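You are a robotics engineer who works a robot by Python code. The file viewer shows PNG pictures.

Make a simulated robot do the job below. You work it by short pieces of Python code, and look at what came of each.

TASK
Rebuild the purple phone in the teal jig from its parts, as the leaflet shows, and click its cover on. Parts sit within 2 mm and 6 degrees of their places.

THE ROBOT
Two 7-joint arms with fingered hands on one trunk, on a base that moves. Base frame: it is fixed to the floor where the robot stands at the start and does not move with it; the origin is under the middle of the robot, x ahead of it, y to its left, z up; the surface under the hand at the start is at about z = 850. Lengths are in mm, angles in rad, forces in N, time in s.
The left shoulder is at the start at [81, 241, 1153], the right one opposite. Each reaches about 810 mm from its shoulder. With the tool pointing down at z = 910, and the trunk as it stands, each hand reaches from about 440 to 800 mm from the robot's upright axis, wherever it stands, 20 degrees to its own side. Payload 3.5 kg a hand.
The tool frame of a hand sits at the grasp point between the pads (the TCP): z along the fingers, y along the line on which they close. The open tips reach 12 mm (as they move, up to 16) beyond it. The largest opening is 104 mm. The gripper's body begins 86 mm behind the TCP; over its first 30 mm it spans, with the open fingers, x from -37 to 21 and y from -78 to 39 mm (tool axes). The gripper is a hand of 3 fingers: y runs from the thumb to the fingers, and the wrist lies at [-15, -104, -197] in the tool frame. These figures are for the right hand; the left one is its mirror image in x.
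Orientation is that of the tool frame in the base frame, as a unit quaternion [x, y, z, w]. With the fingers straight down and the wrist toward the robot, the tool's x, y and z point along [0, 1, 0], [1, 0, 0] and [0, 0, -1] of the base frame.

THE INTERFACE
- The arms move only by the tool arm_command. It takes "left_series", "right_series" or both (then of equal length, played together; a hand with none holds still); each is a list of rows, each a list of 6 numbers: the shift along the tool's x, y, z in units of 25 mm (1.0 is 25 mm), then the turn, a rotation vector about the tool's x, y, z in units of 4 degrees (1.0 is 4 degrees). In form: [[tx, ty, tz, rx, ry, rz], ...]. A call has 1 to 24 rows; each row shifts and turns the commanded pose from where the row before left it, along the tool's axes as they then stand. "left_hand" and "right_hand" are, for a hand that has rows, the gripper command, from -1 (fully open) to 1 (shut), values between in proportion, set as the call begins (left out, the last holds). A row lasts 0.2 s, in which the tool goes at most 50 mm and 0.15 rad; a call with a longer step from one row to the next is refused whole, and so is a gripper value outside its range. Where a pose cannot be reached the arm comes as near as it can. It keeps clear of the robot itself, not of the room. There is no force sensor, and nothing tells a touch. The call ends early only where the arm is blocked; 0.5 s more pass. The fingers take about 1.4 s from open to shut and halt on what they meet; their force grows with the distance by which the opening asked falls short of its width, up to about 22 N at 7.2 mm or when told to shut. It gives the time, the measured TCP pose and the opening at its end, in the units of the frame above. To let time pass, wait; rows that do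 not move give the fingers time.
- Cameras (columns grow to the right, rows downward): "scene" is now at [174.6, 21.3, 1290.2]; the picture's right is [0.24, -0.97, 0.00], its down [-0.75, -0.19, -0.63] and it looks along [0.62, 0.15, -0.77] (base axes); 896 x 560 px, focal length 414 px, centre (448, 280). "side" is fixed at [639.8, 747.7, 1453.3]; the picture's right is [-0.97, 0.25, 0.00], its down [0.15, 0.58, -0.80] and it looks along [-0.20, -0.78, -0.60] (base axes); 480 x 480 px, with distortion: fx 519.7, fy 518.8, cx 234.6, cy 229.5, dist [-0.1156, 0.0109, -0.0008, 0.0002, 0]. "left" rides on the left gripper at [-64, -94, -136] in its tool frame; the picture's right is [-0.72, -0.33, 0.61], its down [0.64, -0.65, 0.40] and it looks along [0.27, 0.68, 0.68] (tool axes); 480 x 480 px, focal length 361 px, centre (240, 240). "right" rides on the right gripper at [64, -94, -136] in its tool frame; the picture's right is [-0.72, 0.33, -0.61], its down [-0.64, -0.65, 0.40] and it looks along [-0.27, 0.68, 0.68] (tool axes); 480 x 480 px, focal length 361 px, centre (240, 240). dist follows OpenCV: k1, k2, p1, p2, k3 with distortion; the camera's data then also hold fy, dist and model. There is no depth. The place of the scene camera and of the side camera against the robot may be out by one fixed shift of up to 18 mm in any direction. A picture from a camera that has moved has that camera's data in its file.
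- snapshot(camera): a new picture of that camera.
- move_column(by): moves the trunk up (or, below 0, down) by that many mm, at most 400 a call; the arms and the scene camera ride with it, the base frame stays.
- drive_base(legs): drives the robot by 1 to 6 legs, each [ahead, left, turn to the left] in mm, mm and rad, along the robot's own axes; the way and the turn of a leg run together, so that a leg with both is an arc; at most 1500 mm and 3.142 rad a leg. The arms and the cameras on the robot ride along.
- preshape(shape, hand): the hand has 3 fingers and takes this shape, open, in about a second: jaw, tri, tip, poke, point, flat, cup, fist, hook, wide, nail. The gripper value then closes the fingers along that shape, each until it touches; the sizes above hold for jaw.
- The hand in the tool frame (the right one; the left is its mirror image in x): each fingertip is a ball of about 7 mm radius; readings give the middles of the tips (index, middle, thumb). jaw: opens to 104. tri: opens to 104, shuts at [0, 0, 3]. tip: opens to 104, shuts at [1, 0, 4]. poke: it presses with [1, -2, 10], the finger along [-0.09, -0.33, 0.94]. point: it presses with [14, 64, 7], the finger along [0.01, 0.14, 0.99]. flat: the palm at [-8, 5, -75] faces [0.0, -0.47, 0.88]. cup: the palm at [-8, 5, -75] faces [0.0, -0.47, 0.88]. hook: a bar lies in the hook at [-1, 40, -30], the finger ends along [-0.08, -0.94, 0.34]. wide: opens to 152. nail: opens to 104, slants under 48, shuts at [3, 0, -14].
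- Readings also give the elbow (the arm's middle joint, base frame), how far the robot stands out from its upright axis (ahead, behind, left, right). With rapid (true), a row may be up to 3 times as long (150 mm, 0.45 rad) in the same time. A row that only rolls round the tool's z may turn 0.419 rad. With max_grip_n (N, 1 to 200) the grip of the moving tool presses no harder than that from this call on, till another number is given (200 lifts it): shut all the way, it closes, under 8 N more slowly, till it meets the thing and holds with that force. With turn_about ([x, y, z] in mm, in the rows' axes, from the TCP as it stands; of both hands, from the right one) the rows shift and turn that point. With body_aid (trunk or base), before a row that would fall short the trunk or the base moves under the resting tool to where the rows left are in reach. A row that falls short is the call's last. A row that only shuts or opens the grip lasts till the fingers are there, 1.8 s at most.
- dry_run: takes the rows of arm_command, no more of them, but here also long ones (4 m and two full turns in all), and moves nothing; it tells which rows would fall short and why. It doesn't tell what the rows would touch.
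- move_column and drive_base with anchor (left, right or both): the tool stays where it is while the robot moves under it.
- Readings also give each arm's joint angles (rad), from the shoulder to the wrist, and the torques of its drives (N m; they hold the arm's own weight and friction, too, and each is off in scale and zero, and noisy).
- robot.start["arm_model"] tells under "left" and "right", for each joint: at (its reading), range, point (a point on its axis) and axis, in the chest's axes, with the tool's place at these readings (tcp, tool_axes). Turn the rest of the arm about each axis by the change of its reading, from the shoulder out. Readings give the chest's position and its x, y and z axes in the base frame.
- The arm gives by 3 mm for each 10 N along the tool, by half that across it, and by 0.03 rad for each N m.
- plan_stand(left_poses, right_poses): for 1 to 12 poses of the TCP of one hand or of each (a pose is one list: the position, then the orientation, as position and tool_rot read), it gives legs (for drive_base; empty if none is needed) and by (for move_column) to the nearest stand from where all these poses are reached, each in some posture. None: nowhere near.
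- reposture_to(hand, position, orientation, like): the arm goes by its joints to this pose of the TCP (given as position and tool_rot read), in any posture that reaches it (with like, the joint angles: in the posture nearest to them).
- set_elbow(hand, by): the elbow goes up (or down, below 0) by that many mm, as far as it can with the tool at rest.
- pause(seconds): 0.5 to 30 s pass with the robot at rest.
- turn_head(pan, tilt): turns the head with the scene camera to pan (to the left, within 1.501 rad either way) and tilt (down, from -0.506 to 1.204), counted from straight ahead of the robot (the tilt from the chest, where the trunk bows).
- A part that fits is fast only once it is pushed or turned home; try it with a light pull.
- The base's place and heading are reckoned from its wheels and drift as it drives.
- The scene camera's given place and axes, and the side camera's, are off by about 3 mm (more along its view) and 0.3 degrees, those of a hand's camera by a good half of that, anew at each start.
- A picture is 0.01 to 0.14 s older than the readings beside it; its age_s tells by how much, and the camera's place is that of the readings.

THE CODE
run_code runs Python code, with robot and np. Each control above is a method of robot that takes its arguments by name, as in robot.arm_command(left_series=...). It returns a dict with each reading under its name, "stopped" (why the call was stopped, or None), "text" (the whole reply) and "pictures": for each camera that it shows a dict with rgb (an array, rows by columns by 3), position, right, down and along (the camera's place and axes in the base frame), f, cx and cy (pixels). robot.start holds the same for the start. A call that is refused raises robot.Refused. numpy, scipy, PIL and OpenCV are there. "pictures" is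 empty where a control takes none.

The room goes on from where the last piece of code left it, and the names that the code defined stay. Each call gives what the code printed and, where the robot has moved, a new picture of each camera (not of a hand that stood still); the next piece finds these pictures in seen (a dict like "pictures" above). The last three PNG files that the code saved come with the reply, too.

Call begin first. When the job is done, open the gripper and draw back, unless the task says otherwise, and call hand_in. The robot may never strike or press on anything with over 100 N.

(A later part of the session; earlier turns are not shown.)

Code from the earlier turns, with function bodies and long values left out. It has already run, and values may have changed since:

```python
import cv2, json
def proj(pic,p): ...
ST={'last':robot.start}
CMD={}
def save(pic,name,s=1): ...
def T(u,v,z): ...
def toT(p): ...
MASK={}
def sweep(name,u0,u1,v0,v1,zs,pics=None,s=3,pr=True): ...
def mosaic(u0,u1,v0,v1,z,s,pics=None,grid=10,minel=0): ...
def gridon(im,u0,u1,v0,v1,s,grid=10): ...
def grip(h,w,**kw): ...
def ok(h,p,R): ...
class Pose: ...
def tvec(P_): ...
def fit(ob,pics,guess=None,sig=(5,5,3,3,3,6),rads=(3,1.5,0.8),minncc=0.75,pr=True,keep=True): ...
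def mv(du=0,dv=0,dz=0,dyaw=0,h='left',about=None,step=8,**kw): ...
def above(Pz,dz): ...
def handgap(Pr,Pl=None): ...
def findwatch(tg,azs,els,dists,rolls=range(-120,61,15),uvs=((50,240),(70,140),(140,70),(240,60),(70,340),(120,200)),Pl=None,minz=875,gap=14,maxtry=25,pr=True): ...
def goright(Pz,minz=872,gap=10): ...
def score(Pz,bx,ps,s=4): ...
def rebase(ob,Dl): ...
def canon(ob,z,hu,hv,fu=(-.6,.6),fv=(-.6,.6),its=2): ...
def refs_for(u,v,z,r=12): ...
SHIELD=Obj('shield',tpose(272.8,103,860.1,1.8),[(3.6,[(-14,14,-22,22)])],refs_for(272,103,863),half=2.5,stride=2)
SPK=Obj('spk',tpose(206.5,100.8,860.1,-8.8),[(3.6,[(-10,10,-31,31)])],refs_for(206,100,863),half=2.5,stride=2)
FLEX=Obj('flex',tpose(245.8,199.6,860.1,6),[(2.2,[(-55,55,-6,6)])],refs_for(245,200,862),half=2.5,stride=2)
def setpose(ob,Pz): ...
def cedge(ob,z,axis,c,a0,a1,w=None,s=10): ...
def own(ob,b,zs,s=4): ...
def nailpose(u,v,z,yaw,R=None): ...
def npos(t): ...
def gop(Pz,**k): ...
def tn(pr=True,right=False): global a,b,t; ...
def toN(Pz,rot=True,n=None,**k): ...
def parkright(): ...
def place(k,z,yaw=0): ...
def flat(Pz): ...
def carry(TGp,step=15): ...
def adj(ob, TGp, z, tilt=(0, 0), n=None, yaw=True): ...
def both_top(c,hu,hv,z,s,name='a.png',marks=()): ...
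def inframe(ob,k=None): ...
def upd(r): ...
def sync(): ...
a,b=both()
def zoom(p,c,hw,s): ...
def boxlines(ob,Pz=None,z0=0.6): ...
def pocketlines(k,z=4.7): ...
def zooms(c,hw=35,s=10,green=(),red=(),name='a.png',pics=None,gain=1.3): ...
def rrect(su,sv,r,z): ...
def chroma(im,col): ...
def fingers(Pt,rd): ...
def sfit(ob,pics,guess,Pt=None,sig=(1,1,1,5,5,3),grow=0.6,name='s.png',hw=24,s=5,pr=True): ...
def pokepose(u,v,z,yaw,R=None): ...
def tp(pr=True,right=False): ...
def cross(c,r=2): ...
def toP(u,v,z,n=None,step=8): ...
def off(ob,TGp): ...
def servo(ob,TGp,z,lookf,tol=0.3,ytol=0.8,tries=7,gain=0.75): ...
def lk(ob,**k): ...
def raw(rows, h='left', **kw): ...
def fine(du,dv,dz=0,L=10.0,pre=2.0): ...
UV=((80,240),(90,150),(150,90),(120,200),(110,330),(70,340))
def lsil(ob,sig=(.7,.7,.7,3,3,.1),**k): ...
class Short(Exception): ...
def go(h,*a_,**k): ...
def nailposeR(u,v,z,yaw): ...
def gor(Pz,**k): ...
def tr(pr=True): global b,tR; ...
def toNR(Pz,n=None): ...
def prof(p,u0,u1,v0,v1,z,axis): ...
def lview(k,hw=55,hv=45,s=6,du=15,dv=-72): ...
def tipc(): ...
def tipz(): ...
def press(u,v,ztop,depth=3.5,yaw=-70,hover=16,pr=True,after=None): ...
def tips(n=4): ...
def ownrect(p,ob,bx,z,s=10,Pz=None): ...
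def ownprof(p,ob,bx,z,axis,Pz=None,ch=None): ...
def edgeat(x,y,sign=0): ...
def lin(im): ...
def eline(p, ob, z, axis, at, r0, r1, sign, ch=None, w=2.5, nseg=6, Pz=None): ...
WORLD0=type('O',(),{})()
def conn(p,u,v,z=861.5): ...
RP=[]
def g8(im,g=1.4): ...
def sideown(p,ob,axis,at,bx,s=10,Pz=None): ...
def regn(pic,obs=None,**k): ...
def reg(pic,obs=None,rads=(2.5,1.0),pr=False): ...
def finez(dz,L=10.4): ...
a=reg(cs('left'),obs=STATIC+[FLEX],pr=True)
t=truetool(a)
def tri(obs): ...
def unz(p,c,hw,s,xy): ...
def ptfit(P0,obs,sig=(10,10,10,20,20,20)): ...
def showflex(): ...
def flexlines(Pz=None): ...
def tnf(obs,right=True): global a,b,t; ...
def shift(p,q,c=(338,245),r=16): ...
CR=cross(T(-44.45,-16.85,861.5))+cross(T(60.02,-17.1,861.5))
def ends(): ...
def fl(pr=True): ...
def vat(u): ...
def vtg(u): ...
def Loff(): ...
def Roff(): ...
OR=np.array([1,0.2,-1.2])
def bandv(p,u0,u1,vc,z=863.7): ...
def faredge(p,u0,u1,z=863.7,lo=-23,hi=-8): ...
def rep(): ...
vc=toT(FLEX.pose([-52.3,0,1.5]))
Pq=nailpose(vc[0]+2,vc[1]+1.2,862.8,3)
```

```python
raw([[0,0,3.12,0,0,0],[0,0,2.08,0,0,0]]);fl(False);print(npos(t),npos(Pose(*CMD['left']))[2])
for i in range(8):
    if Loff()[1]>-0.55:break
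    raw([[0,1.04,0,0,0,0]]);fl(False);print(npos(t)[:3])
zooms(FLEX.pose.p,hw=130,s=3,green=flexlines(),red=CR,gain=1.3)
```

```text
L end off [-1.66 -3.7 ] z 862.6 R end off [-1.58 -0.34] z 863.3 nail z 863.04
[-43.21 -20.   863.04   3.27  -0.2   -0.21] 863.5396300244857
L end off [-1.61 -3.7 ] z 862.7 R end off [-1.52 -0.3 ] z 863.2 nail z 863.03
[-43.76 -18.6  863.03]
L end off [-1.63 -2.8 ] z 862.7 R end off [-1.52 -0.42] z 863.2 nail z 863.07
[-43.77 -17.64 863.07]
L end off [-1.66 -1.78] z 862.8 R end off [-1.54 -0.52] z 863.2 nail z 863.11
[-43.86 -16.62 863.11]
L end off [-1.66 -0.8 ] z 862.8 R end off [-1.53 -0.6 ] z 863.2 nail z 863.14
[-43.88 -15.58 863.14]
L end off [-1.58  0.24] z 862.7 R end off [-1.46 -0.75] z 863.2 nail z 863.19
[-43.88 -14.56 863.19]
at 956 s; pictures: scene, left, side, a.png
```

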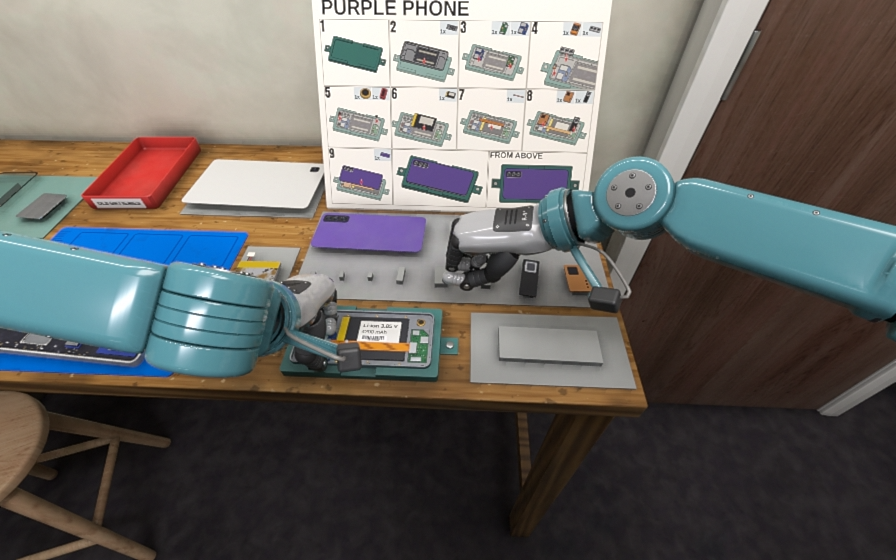

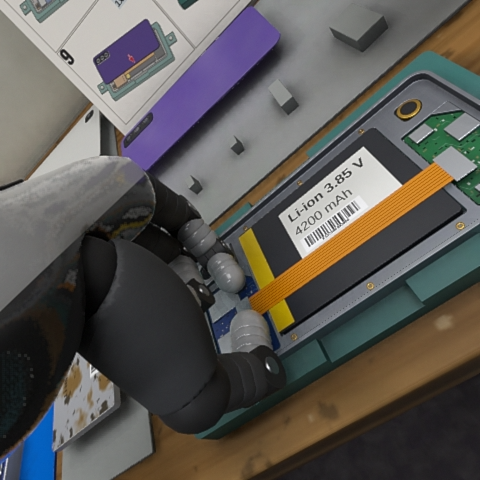

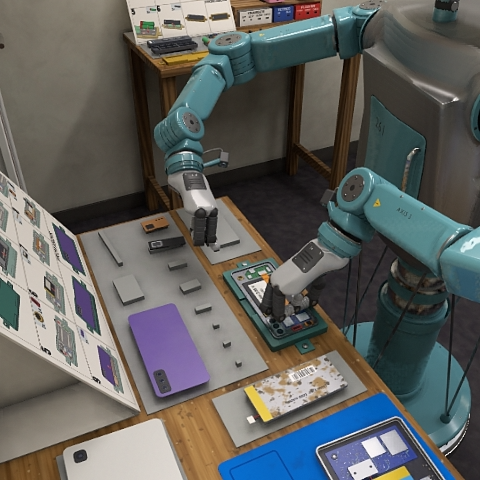

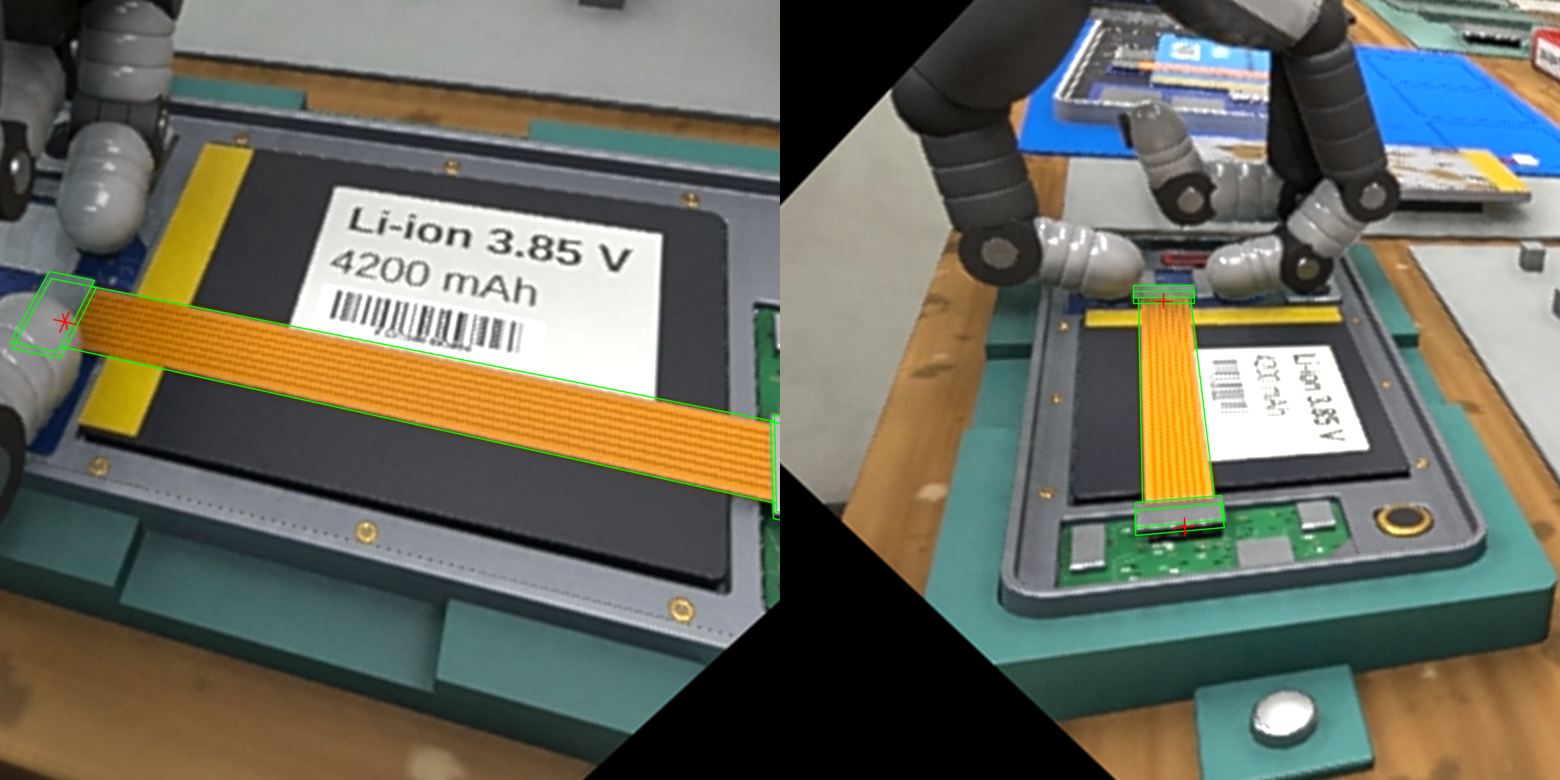

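```python
raw([[0,-1.04,0,0,0,0],[0,0,-3.12,0,0,0],[0,0,-6.24,0,0,0]])
grip('left',-5,max_grip_n=3)
tn(False)
Pq=nailpose(-56.8,-16.6,861.8,0)
toN(above(Pq,6));fl(False);print(npos(t))
toN(above(Pq,0),rot=False,n=2);fl(False);print(npos(t),npos(Pose(*CMD['left']))[2])
u0=(Loff()[0]+Roff()[0])/2
for i in range(6):
    if (Loff()[0]+Roff()[0])/2>u0+0.8:break
    raw([[-1.04,0,0,0,0,0]]);fl(False);print(npos(t)[:3])
zooms(T(-47,-17,864),hw=45,s=8,green=flexlines(),red=CR,gain=1.3)
```

```text
L end off [-1.64  0.28] z 862.7 R end off [-1.51 -0.77] z 863.1 nail z 868.30
[-57.38 -16.67 868.3   -0.07   0.31  -0.14]
L end off [-1.08  0.18] z 862.8 R end off [-0.96 -0.97] z 863.1 nail z 861.92
[-56.27 -16.68 861.92  -0.05   0.3   -0.15] 862.5214149252911
L end off [-1.09  0.19] z 862.8 R end off [-0.97 -0.98] z 863.1 nail z 861.92
[-56.31 -16.66 861.92]
L end off [0.31 0.21] z 862.9 R end off [ 0.43 -1.15] z 863.1 nail z 862.01
[-54.82 -16.73 862.01]
at 963 s; pictures: scene, left, side, a.png
```

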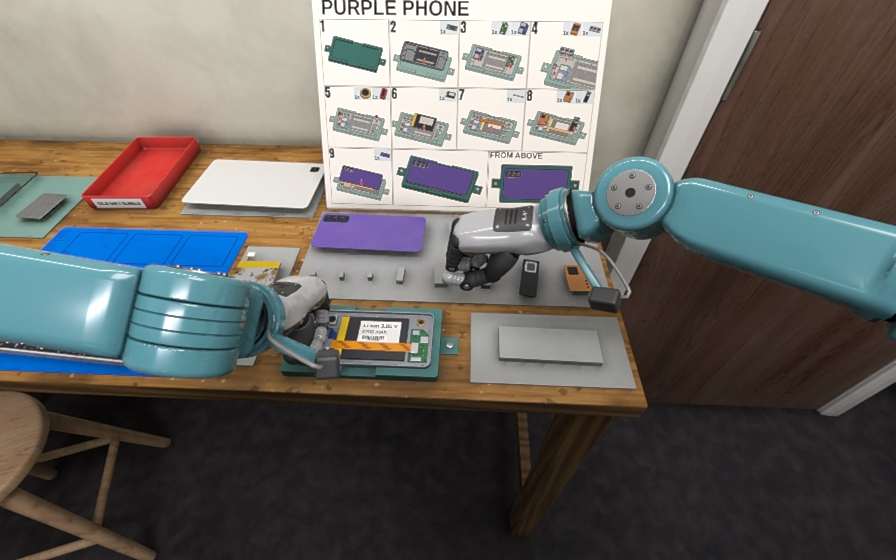

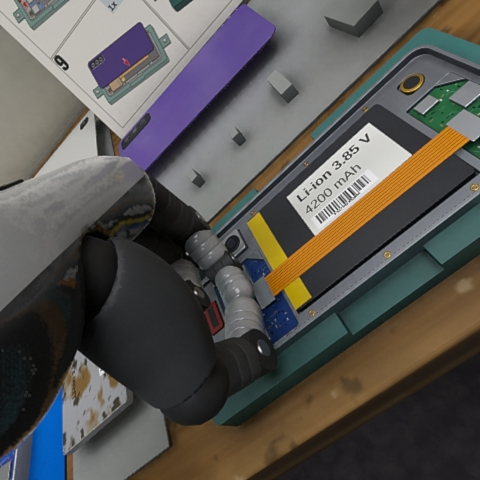

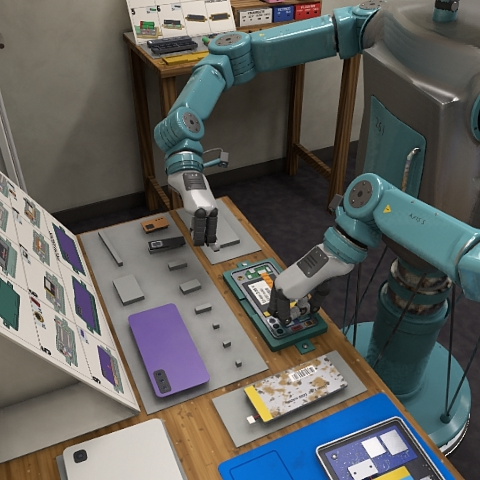

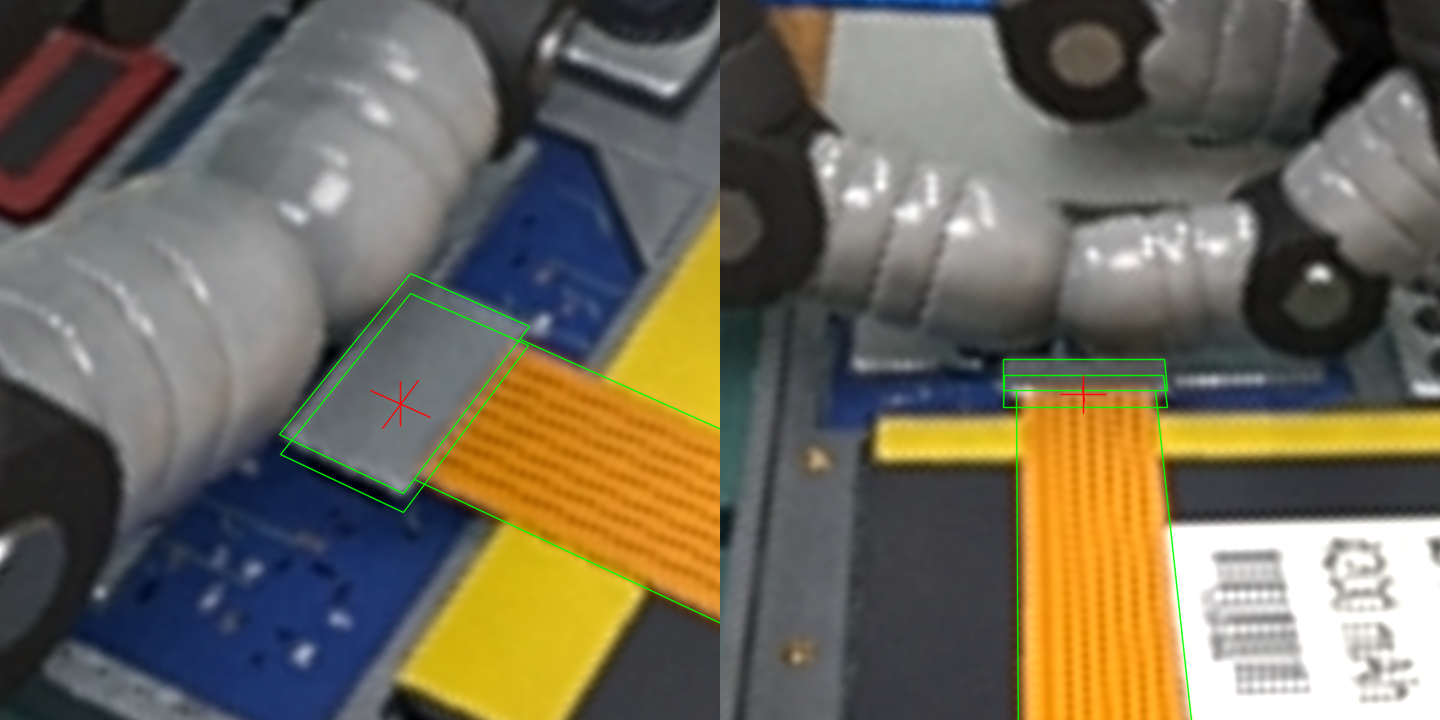

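```python
raw([[1.04,0,0,0,0,0],[1.04,0,0,0,0,0],[0,0,-3.12,0,0,0],[0,0,-8.32,0,0,0]])
grip('left',14,max_grip_n=3)
tn(False)
vc=toT(FLEX.pose([52.3,0,1.5]))
Pq=nailpose(vc[0]-2,vc[1]+0.6,862.8,-4)
print(handgap(Pose(*CMD['right']),above(Pq,8)))
toN(above(Pq,8),step=15);tn(False);toN(above(Pq,5));fl(False);print(npos(t),npos(Pq))
raw([[0,0,3.12,0,0,0],[0,0,2.08,0,0,0]]);fl(False);print(npos(t),npos(Pose(*CMD['left']))[2])
for i in range(5):
    if Roff()[1]>-0.6:break
    raw([[0,1.04,0,0,0,0]]);fl(False);print(npos(t)[:3])
zooms(T(60,-17,864),hw=45,s=8,green=flexlines(),red=CR,gain=1.3)
```

```text
18.665415377668296
L end off [0.92 0.07] z 863.0 R end off [ 1.04 -1.04] z 863.1 nail z 867.36
[ 58.53 -16.73 867.36  -3.9    0.15   0.13] [ 58.45 -17.65 862.8   -4.     0.     0.  ]
L end off [0.87 0.11] z 862.9 R end off [ 0.99 -1.09] z 863.2 nail z 862.71
[ 57.64 -17.41 862.71  -3.91   0.14   0.12] 863.0347678796452
L end off [1.04 0.08] z 862.9 R end off [ 1.16 -1.08] z 863.2 nail z 862.62
[ 58.6  -16.28 862.62]
L end off [1.01 0.15] z 862.8 R end off [ 1.14 -0.55] z 863.1 nail z 862.63
[ 58.56 -15.24 862.63]
at 973 s; pictures: scene, left, side, a.png
```

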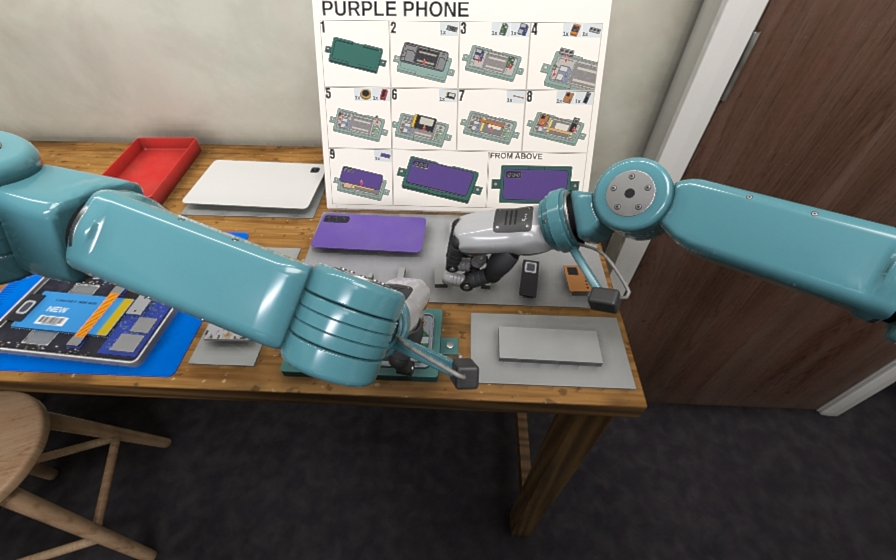

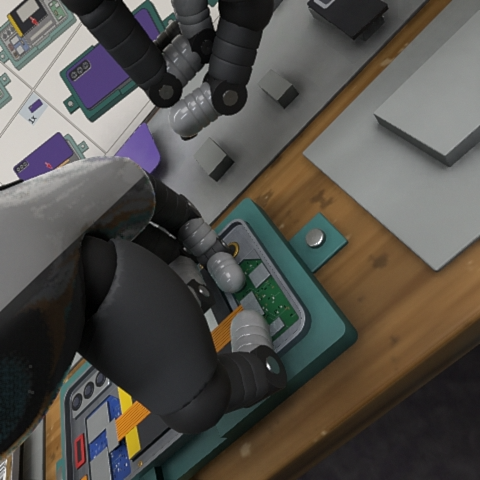

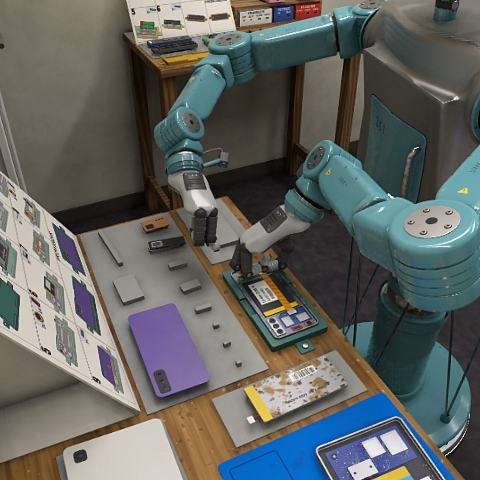

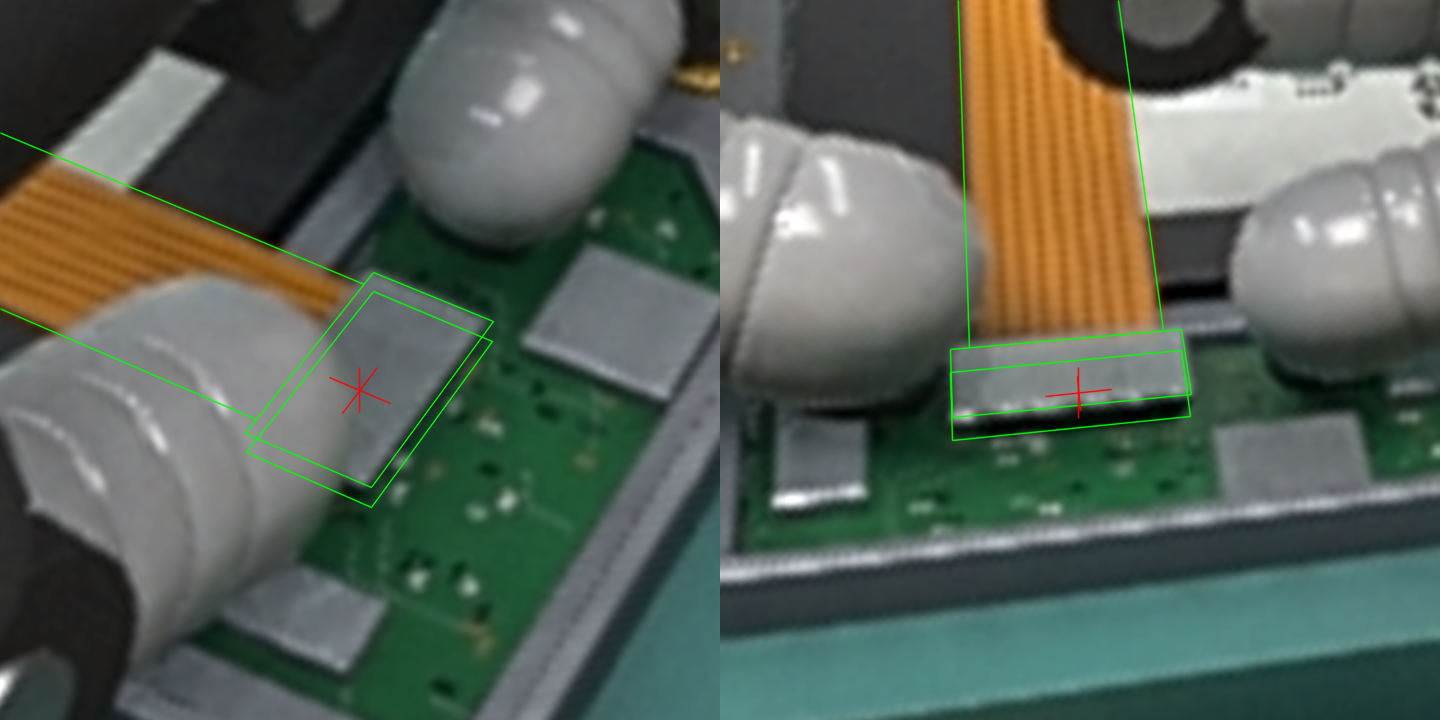

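```python
raw([[0,-1.04,0,0,0,0],[0,0,-3.12,0,0,0],[0,0,-12,0,0,0]])
mv(du=-30,dz=15,step=15)
print(parkright())
upd(robot.preshape(shape='poke',hand='left'))
def tour(L=[(-20,45,895,-90),(60,40,895,-85),(30,45,895,-40),(-40,45,895,-20),(-50,35,895,15),(30,35,895,15)]):
    o=[]
    for (u,v,z,yaw) in L:
        q=pokepose(u,v,z,yaw)
        if ok('left',q.p,q.R)!='ok': print('skip',u,v);continue
        gop(q);tn(False);o.append(a)
    return o
FP3=tour()
def vis(p,X):
    q=np.ravel(proj(p,X));return 10<q[0]<470 and 10<q[1]<470 and bool(np.any(p.get('mask',MASK['left'])[int(q[1]),int(q[0])]))
zs=np.arange(861,866,0.1)
print(sweep('L conn',-50,-36,-25,-9,zs,FP3),sweep('R conn',52,66,-26,-9,zs,FP3))
def flexends(P,z=863.7):
    for p in P:
        o=[]
        if vis(p,T(-40,-17,z)): o.append(('L',round(edgeat(*ownprof(p,WORLD0,(-44,-36,-20,-14),z,'u',None,OR),1)-4.0+44.45,2),bandv(p,-39,-36,-17,z)))
        if vis(p,T(56,-17,z)): o.append(('R',round(edgeat(*ownprof(p,WORLD0,(52,60,-20,-14),z,'u',None,OR),-1)+4.0-60.02,2),bandv(p,51,54,-17,z)))
        print(np.round(toT(p['position'])),o)
flexends(FP3)
save(mosaic(-90,90,-50,40,863.7,7,pics=FP3),'b.png')
```

```text
True
L conn 4 z=863.40 ncc 0.88
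R conn 4 z=863.50 ncc 0.93
863.4000000000005 863.5000000000006
[-107.  -25. 1039.] [('L', 0.47, (-16.54, 11.24)), ('R', -0.13, (-17.38, 11.4))]
[ -21.  -36. 1040.] [('R', 0.2, (-17.32, 11.24))]
[  24.  -71. 1039.] [('R', 0.38, (-17.34, 11.14))]
[  -7.  -69. 1040.] [('L', 0.51, (-16.59, 11.25))]
[  39.  -44. 1040.] [('L', 0.41, (-16.59, 11.35))]
[ 120.  -43. 1040.] [('L', 0.74, (-16.59, 11.49)), ('R', 0.38, (-17.31, 11.1))]
at 992 s; pictures: scene, right, left, side, b.png
```

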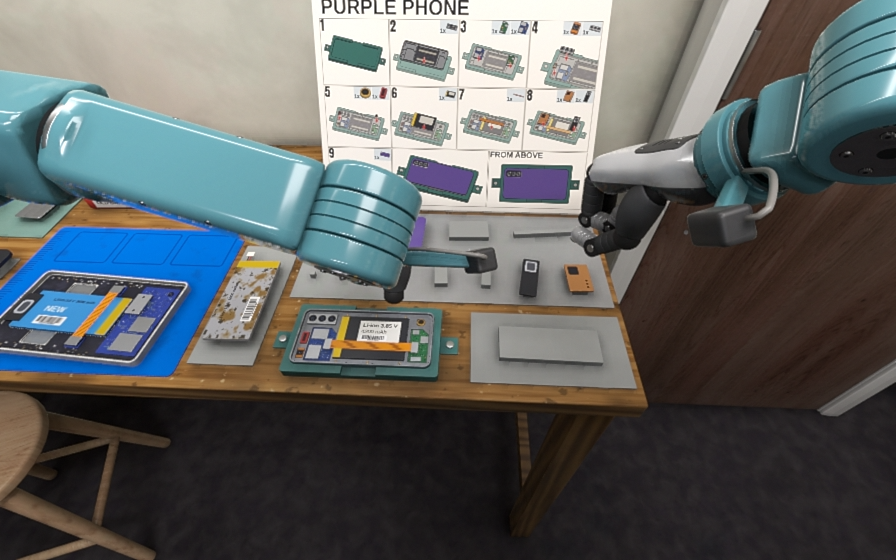

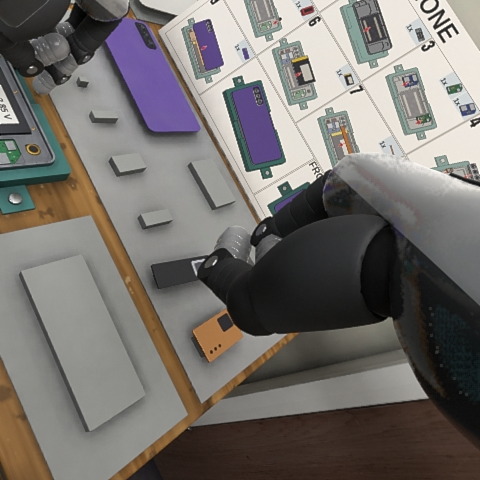

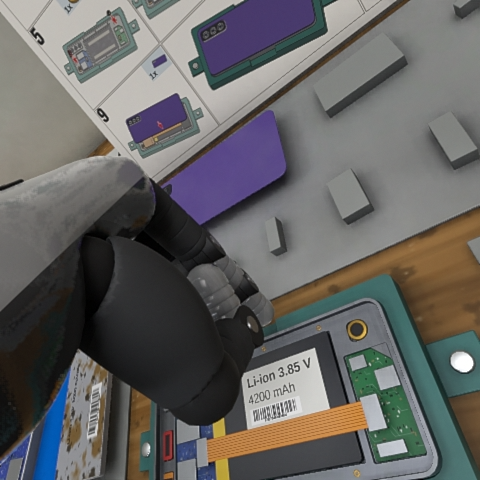

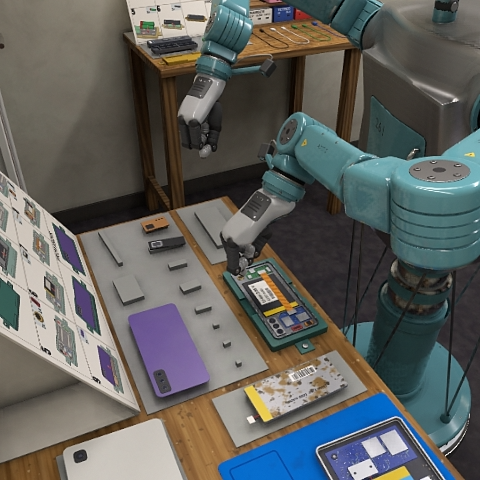

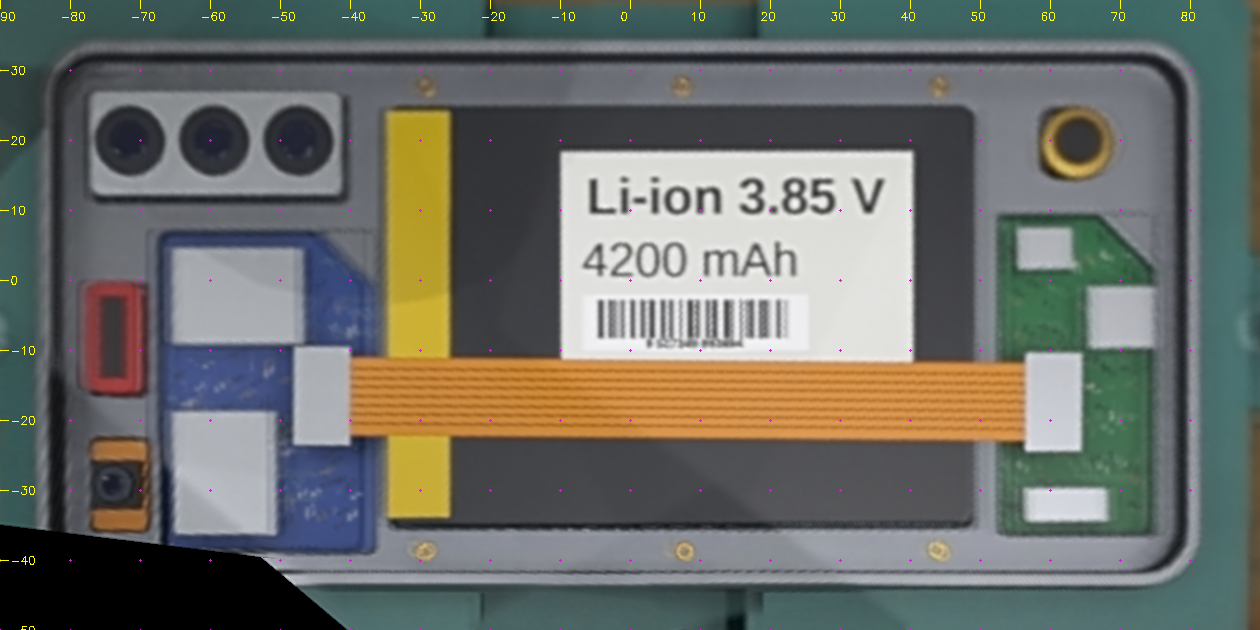

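```python
press(-44.3,-16.7,863.6,depth=5.5)
press(60.0,-17.4,863.6,depth=5.5)
mv(dz=15,step=15)
FP4=tour([(60,40,895,-85),(30,45,895,-40),(-40,45,895,-20),(-50,35,895,15),(30,35,895,15),(-20,45,895,-90)])
print(sweep('L conn',-50,-36,-25,-9,zs,FP4),sweep('R conn',52,66,-26,-9,zs,FP4))
flexends(FP4)
```

```text
pressed at [-42.8  -15.89 863.49] top 863.6 cmd z 860.0 dtq [-3.   0.1 -3.5]
pressed at [ 61.42 -17.22 863.95] top 863.6 cmd z 858.5 dtq [-4.3  0.5 -5. ]
L conn 4 z=863.60 ncc 0.87
R conn 4 z=863.60 ncc 0.91
863.6000000000006 863.6000000000006
[ -21.  -37. 1039.] [('R', -0.43, (-17.12, 11.23))]
[  24.  -72. 1038.] [('R', -0.26, (-17.07, 11.16))]
[  -7.  -69. 1040.] [('L', -0.24, (-16.63, 11.24))]
[  39.  -44. 1040.] [('L', -0.33, (-16.66, 11.32))]
[ 120.  -42. 1040.] [('L', -0.09, (-16.66, 11.46)), ('R', -0.43, (-17.11, 11.11))]
[-107.  -25. 1040.] [('L', -0.16, (-16.61, 11.25)), ('R', -0.72, (-17.12, 11.3))]
at 1020 s; pictures: scene, left, side
```

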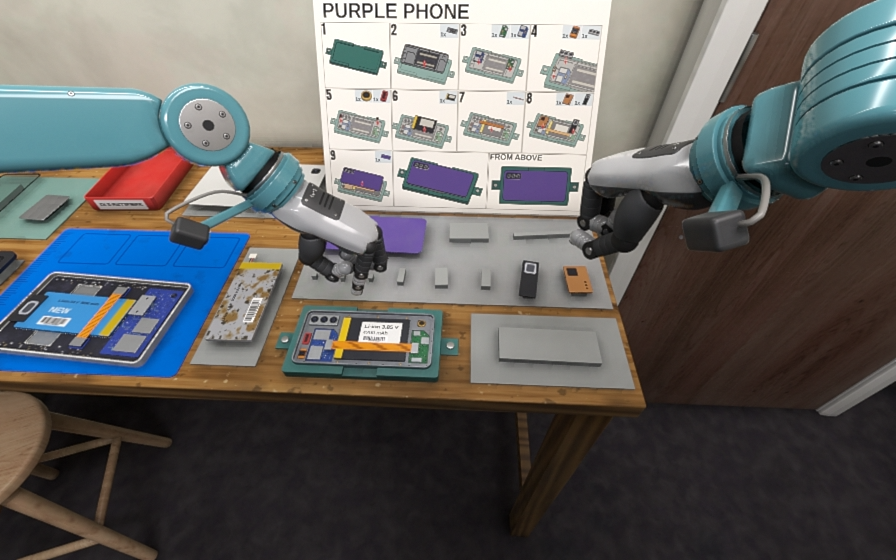

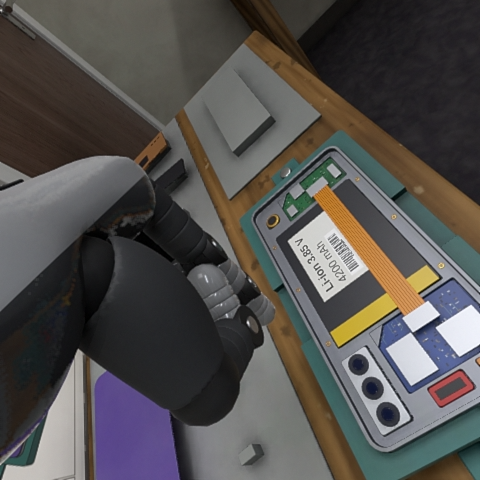

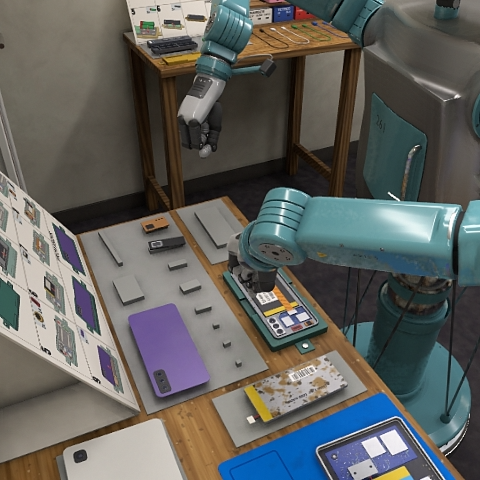

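```python
print(ST['last']['clock'],npos(Pose(*CMD['left'])),ST['last']['left_shape'],ST['last']['right_shape'])
for ob in(SHIELD,SPK):
    for p in RP[2:5]: fit(ob,[p],keep=False,sig=(1,1,0.05,0.05,0.05,1))
bx=(-22,22,-38,38)
ims=[gridon(g8(ownrect(RP[2],SHIELD,bx,3.7,10),1.3),*bx,10,5),gridon(g8(ownrect(RP[2],SPK,bx,3.7,10),2.2),*bx,10,5)]
save(np.hstack(ims),'a.png')
rows=[]
bx=(-38,38,-11,9)
for ob,p,ax,at,g in[(SHIELD,RP[3],'v',15.8,1.8),(SHIELD,RP[4],'u',-23.5,1.8),(SPK,RP[3],'v',11.5,3.2),(SPK,RP[4],'u',-33,3.2)]:
    rows.append(gridon(g8(sideown(p,ob,ax,at,bx,14),g),*bx,14,5))
save(np.vstack([r[:280,:1064] for r in rows]),'b.png')
```

```text
1020.0 [-19.5  44.4 912.  -90.    0.    0. ] poke fist
shield u 272.87 v 102.75 z 860.10 yaw 2.10 rotV -0.00 rotU 0.00 | n [180] inl 175 med 0.05 sd [0.04 0.06 0.05 0.05 0.05 0.16]
shield u 272.38 v 103.15 z 860.11 yaw 2.00 rotV 0.01 rotU 0.01 | n [146] inl 125 med 0.05 sd [0.09 0.08 0.05 0.05 0.05 0.2 ]
shield u 272.48 v 102.26 z 860.09 yaw 1.97 rotV 0.00 rotU 0.00 | n [166] inl 142 med 0.06 sd [0.06 0.14 0.05 0.05 0.05 0.19]
spk u 206.49 v 100.63 z 860.10 yaw -9.27 rotV 0.00 rotU -0.00 | n [159] inl 152 med 0.05 sd [0.05 0.06 0.05 0.05 0.05 0.15]
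spk u 206.32 v 100.74 z 860.11 yaw -8.50 rotV 0.01 rotU 0.01 | n [165] inl 147 med 0.12 sd [0.13 0.07 0.05 0.05 0.05 0.2 ]
spk u 206.45 v 100.07 z 860.09 yaw -8.79 rotV 0.00 rotU 0.01 | n [171] inl 144 med 0.10 sd [0.05 0.15 0.05 0.05 0.05 0.14]
at 1020 s; pictures: a.png, b.png
```

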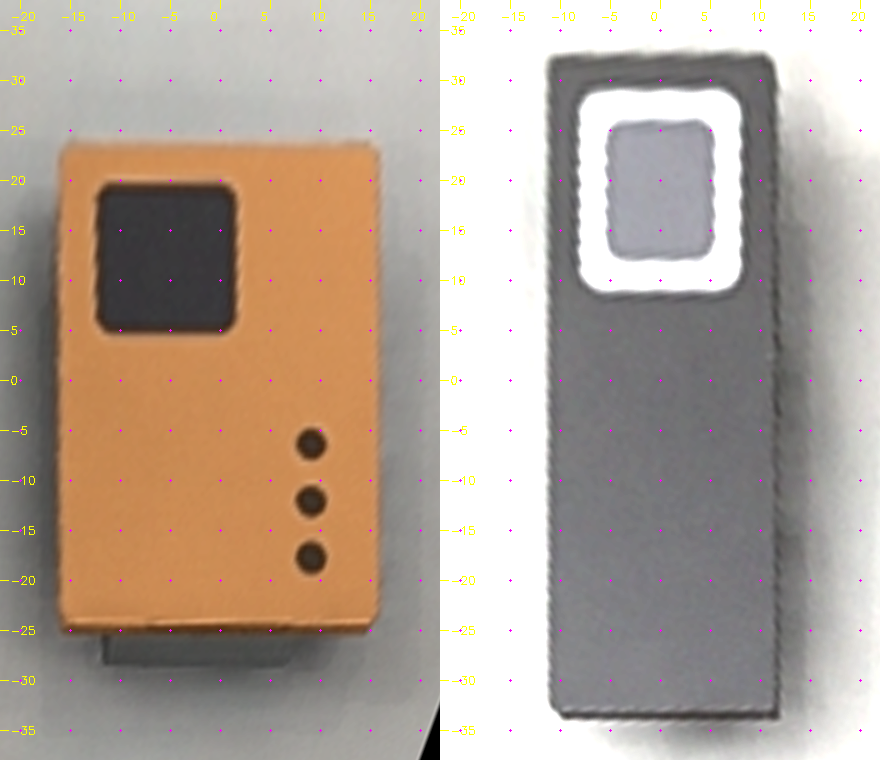

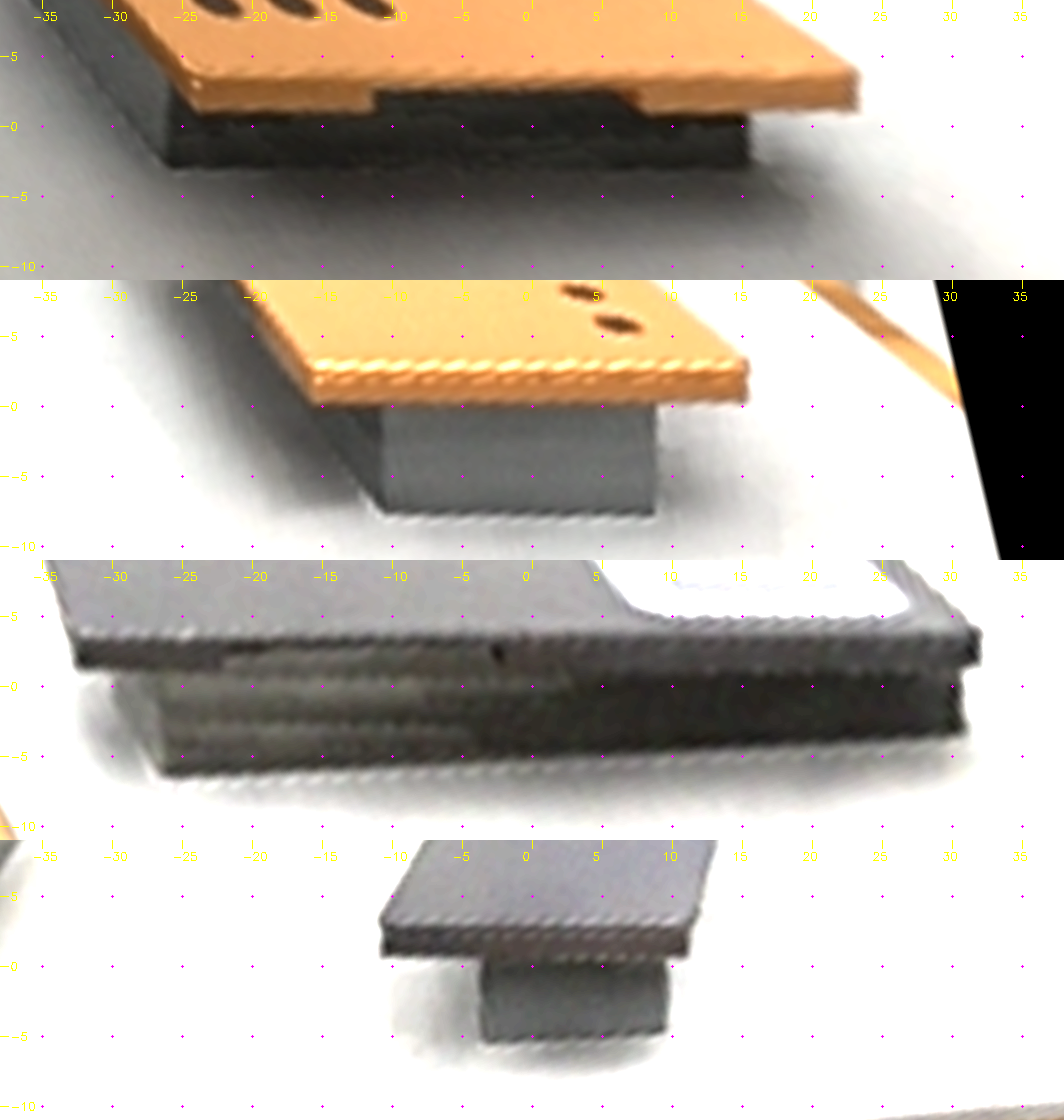

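```python
L8=lview(8,48,32,15,du=11,dv=-72);L9=lview(9,48,32,15,du=15,dv=-72)
def gridpx(im,st=100):
    im=np.ascontiguousarray(im.copy())
    for x in range(0,im.shape[1],st):
        cv2.putText(im,str(x),(x+2,12),0,0.4,(255,0,255),1)
        for y in range(0,im.shape[0],st): cv2.circle(im,(x,y),1,(255,0,255),-1)
    for y in range(st,im.shape[0],st): cv2.putText(im,str(y),(2,y-2),0,0.4,(255,0,255),1)
    return im
save(gridpx(g8(L8,1.4)),'a.png');save(gridpx(g8(L9,1.4)),'b.png')
```

```text
at 1020 s; pictures: a.png, b.png
```

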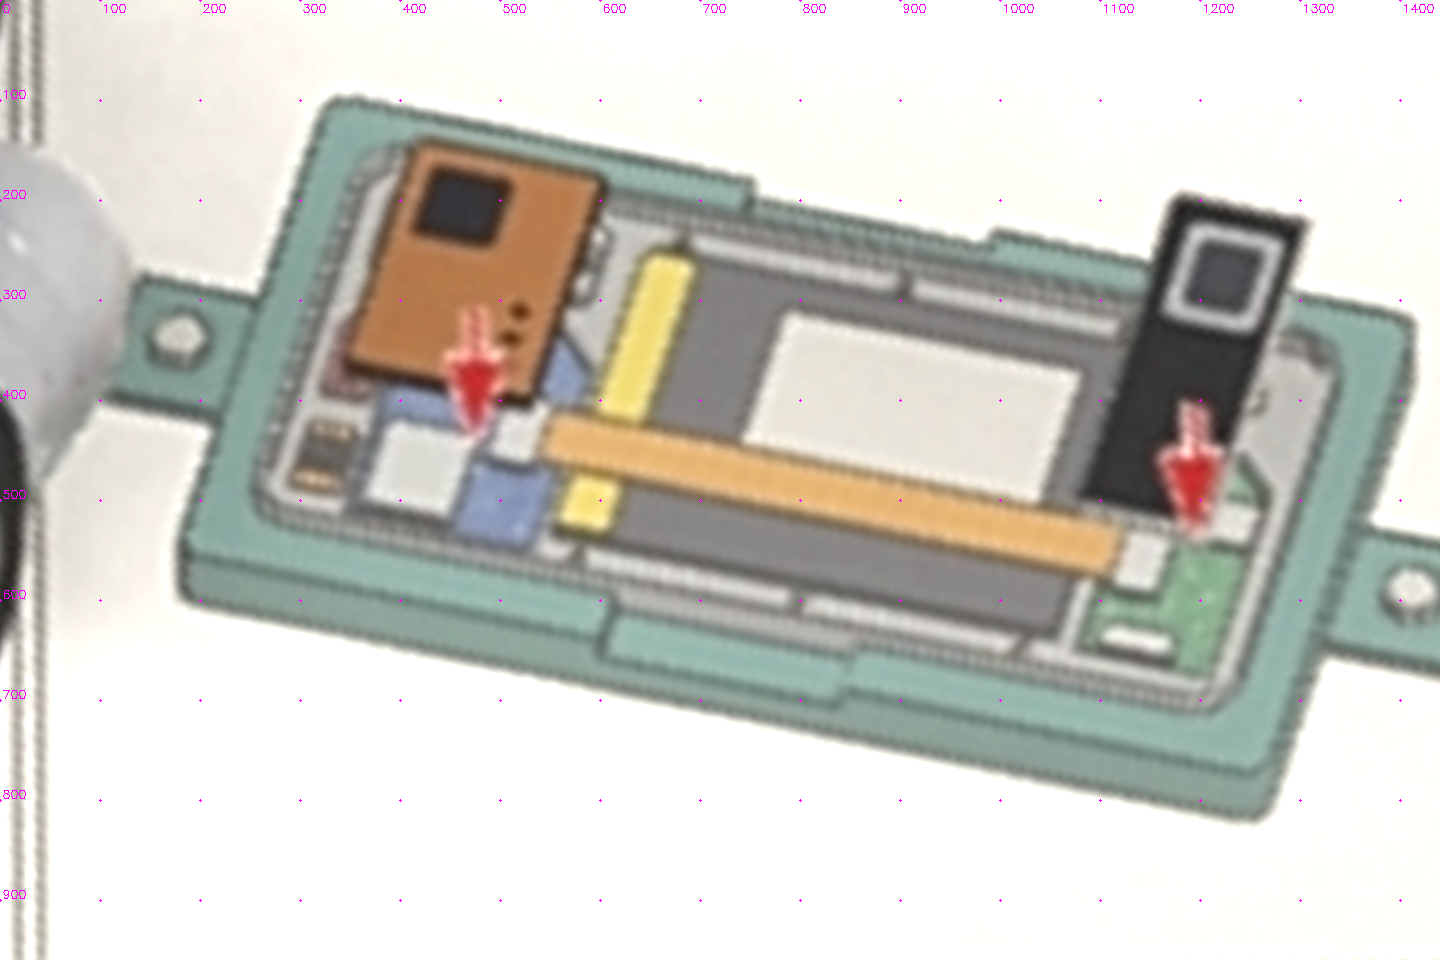

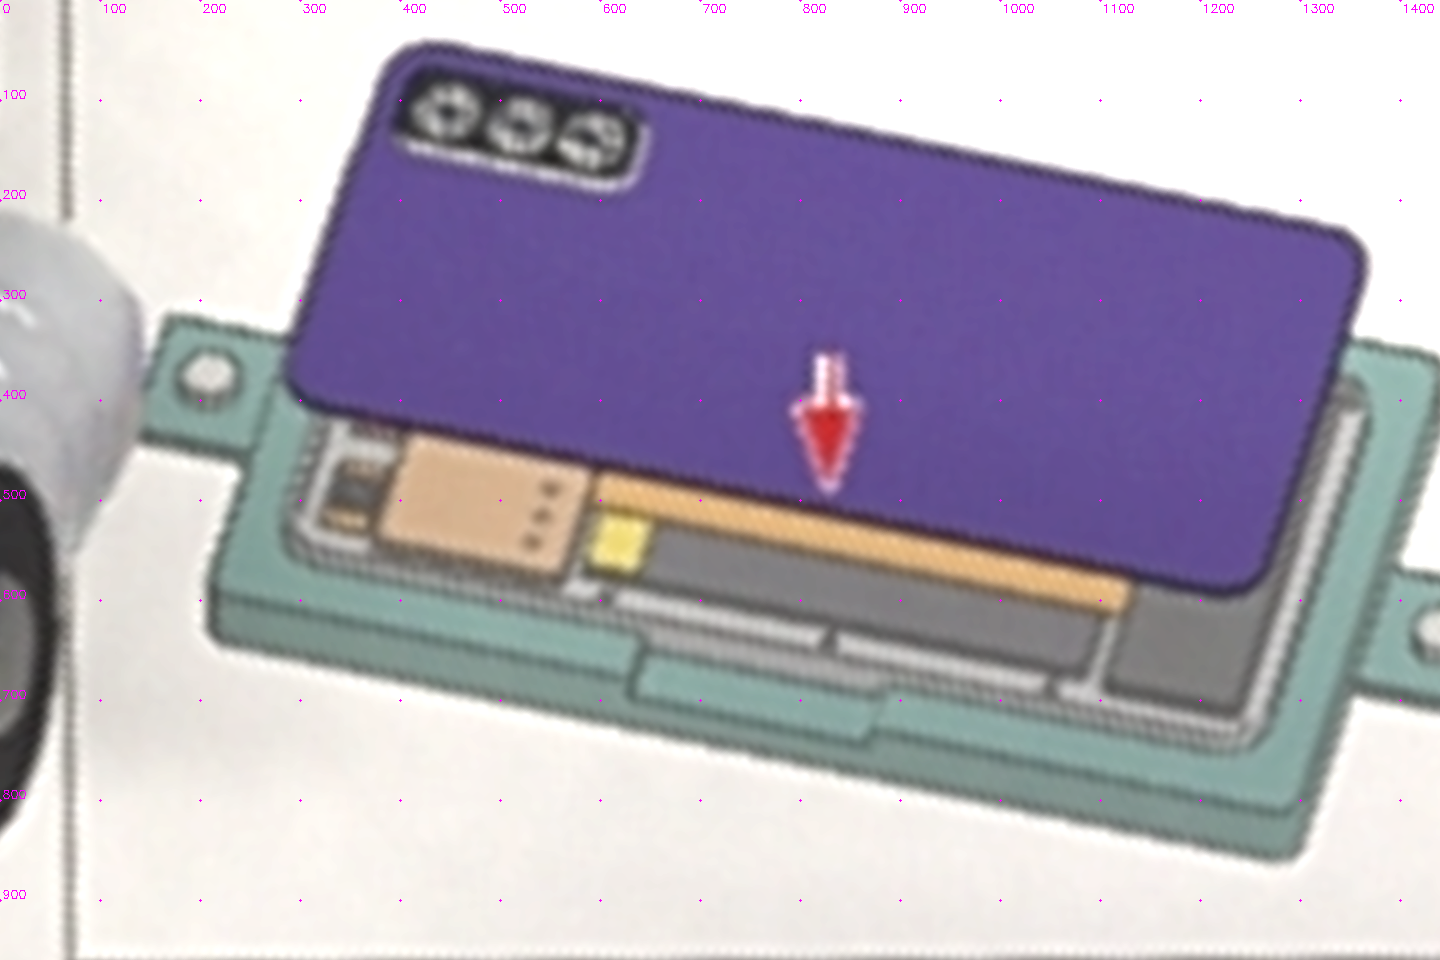

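```python
p=RP[2]
Ps=fit(SPK,[p],keep=False,sig=(1,1,0.05,0.05,0.05,1),pr=False);Ph=fit(SHIELD,[p],keep=False,sig=(1,1,0.05,0.05,0.05,1),pr=False)
print('cam in spk',Ps.inv()(p['position']),'in shield',Ph.inv()(p['position']))
print('spk L',eline(p,SPK,3.7,'u',-11.2,-28,28,-1,Pz=Ps),'R',eline(p,SPK,3.7,'u',11.7,-28,28,1,Pz=Ps),'far',eline(p,SPK,3.7,'v',32.7,-8,8,1,nseg=3,Pz=Ps),'near bottom',eline(p,SPK,0.8,'v',-32.7,-8,8,-1,nseg=3,Pz=Ps))
print('ring L',eline(p,SPK,3.7,'u',-8.2,13,25,1,w=1.5,nseg=3,Pz=Ps),'R',eline(p,SPK,3.7,'u',8.3,13,25,-1,w=1.5,nseg=3,Pz=Ps))
print('sh L',eline(p,SHIELD,3.7,'u',-16,-20,20,1,OR,Pz=Ph),'R',eline(p,SHIELD,3.7,'u',16,-20,20,-1,OR,Pz=Ph),'far',eline(p,SHIELD,3.7,'v',23.7,-12,12,-1,OR,Pz=Ph),'near bottom',eline(p,SHIELD,0.8,'v',-23.7,-12,12,1,OR,Pz=Ph))
```

```text
cam in spk [  52.29 -106.66  159.34] in shield [ -36.2  -114.56  159.34]
spk L [  0.   -11.4   -0.1    0.01] R [ 0.   11.82  0.13  0.04] far [-0.   32.88  0.16  0.  ] near bottom [ -0.   -32.45  -0.27   0.  ]
ring L [19.   -8.01 -0.07  0.01] R [19.    7.87  0.07  0.01]
sh L [  0.   -16.15  -0.11   0.04] R [ 0.   15.88 -0.06  0.02] far [ 0.   23.86  0.12  0.07] near bottom [  0.   -22.91   0.     0.18]
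at 1020 s; pictures: none, as the robot has not moved
```

```python
rebase(SPK,Pose([-0.1,0.2,0]));SPK.size=(22.6,65.4,3.7);rebase(SHIELD,Pose([0.05,0.3,0]));SHIELD.size=(31.7,47.1,3.7)
mv(dz=25,step=15)
upd(robot.preshape(shape='nail',hand='left'));grip('left',27,max_grip_n=5)
sy=tvec(SPK.pose)[3];pn=toT(SPK.pose([1.0,2.0,0]))
Pp=nailpose(pn[0],pn[1],861.3,-90+sy);print(npos(Pp),ok('left',above(Pp,40).p,Pp.R),handgap(Pose(*CMD['right']),above(Pp,40)))
W=findwatch(SPK.pose.p+[0,0,3],[10,20,0,30,40],[30,38,45],[200,230,260],uvs=UV,Pl=[Pp,above(Pp,40)],minz=888,gap=20)
print(goright(W))
print(ok('left',above(Pp,40).p,Pp.R))
gop(above(Pp,40));tnf([SPK,SHIELD]);print(ok('left',Pp.p,Pp.R))
toN(above(Pp,8));tnf([SPK,SHIELD])
fit(SPK,[a,b],keep=False)
zooms(SPK.pose.p+[0,0,5],hw=90,s=4,green=boxlines(SPK),gain=1.6)
```

```text
[207.66 102.8  861.3  -99.47   0.     0.  ] ok 45.3795942437216
view (10, 30, -15, 230, (80, 240)) [286.45  45.08 883.94] gap 23
True
ok
nail [211.26 101.81 900.25 -98.54   0.18  -0.3 ] cmd [207.66 102.8  901.3 ] w 26.7 inl 307
ok
nail [207.67 103.01 869.71 -99.37  -0.12   0.29] cmd [204.06 103.79 870.35] w 26.7 inl 254
spk u 206.44 v 101.47 z 859.93 yaw -9.60 rotV -0.88 rotU 0.17 | n [99, 138] inl 212 med 0.12 sd [0.04 0.09 0.05 0.12 0.31 0.12]
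at 1030 s; pictures: scene, right, left, side, a.png
```

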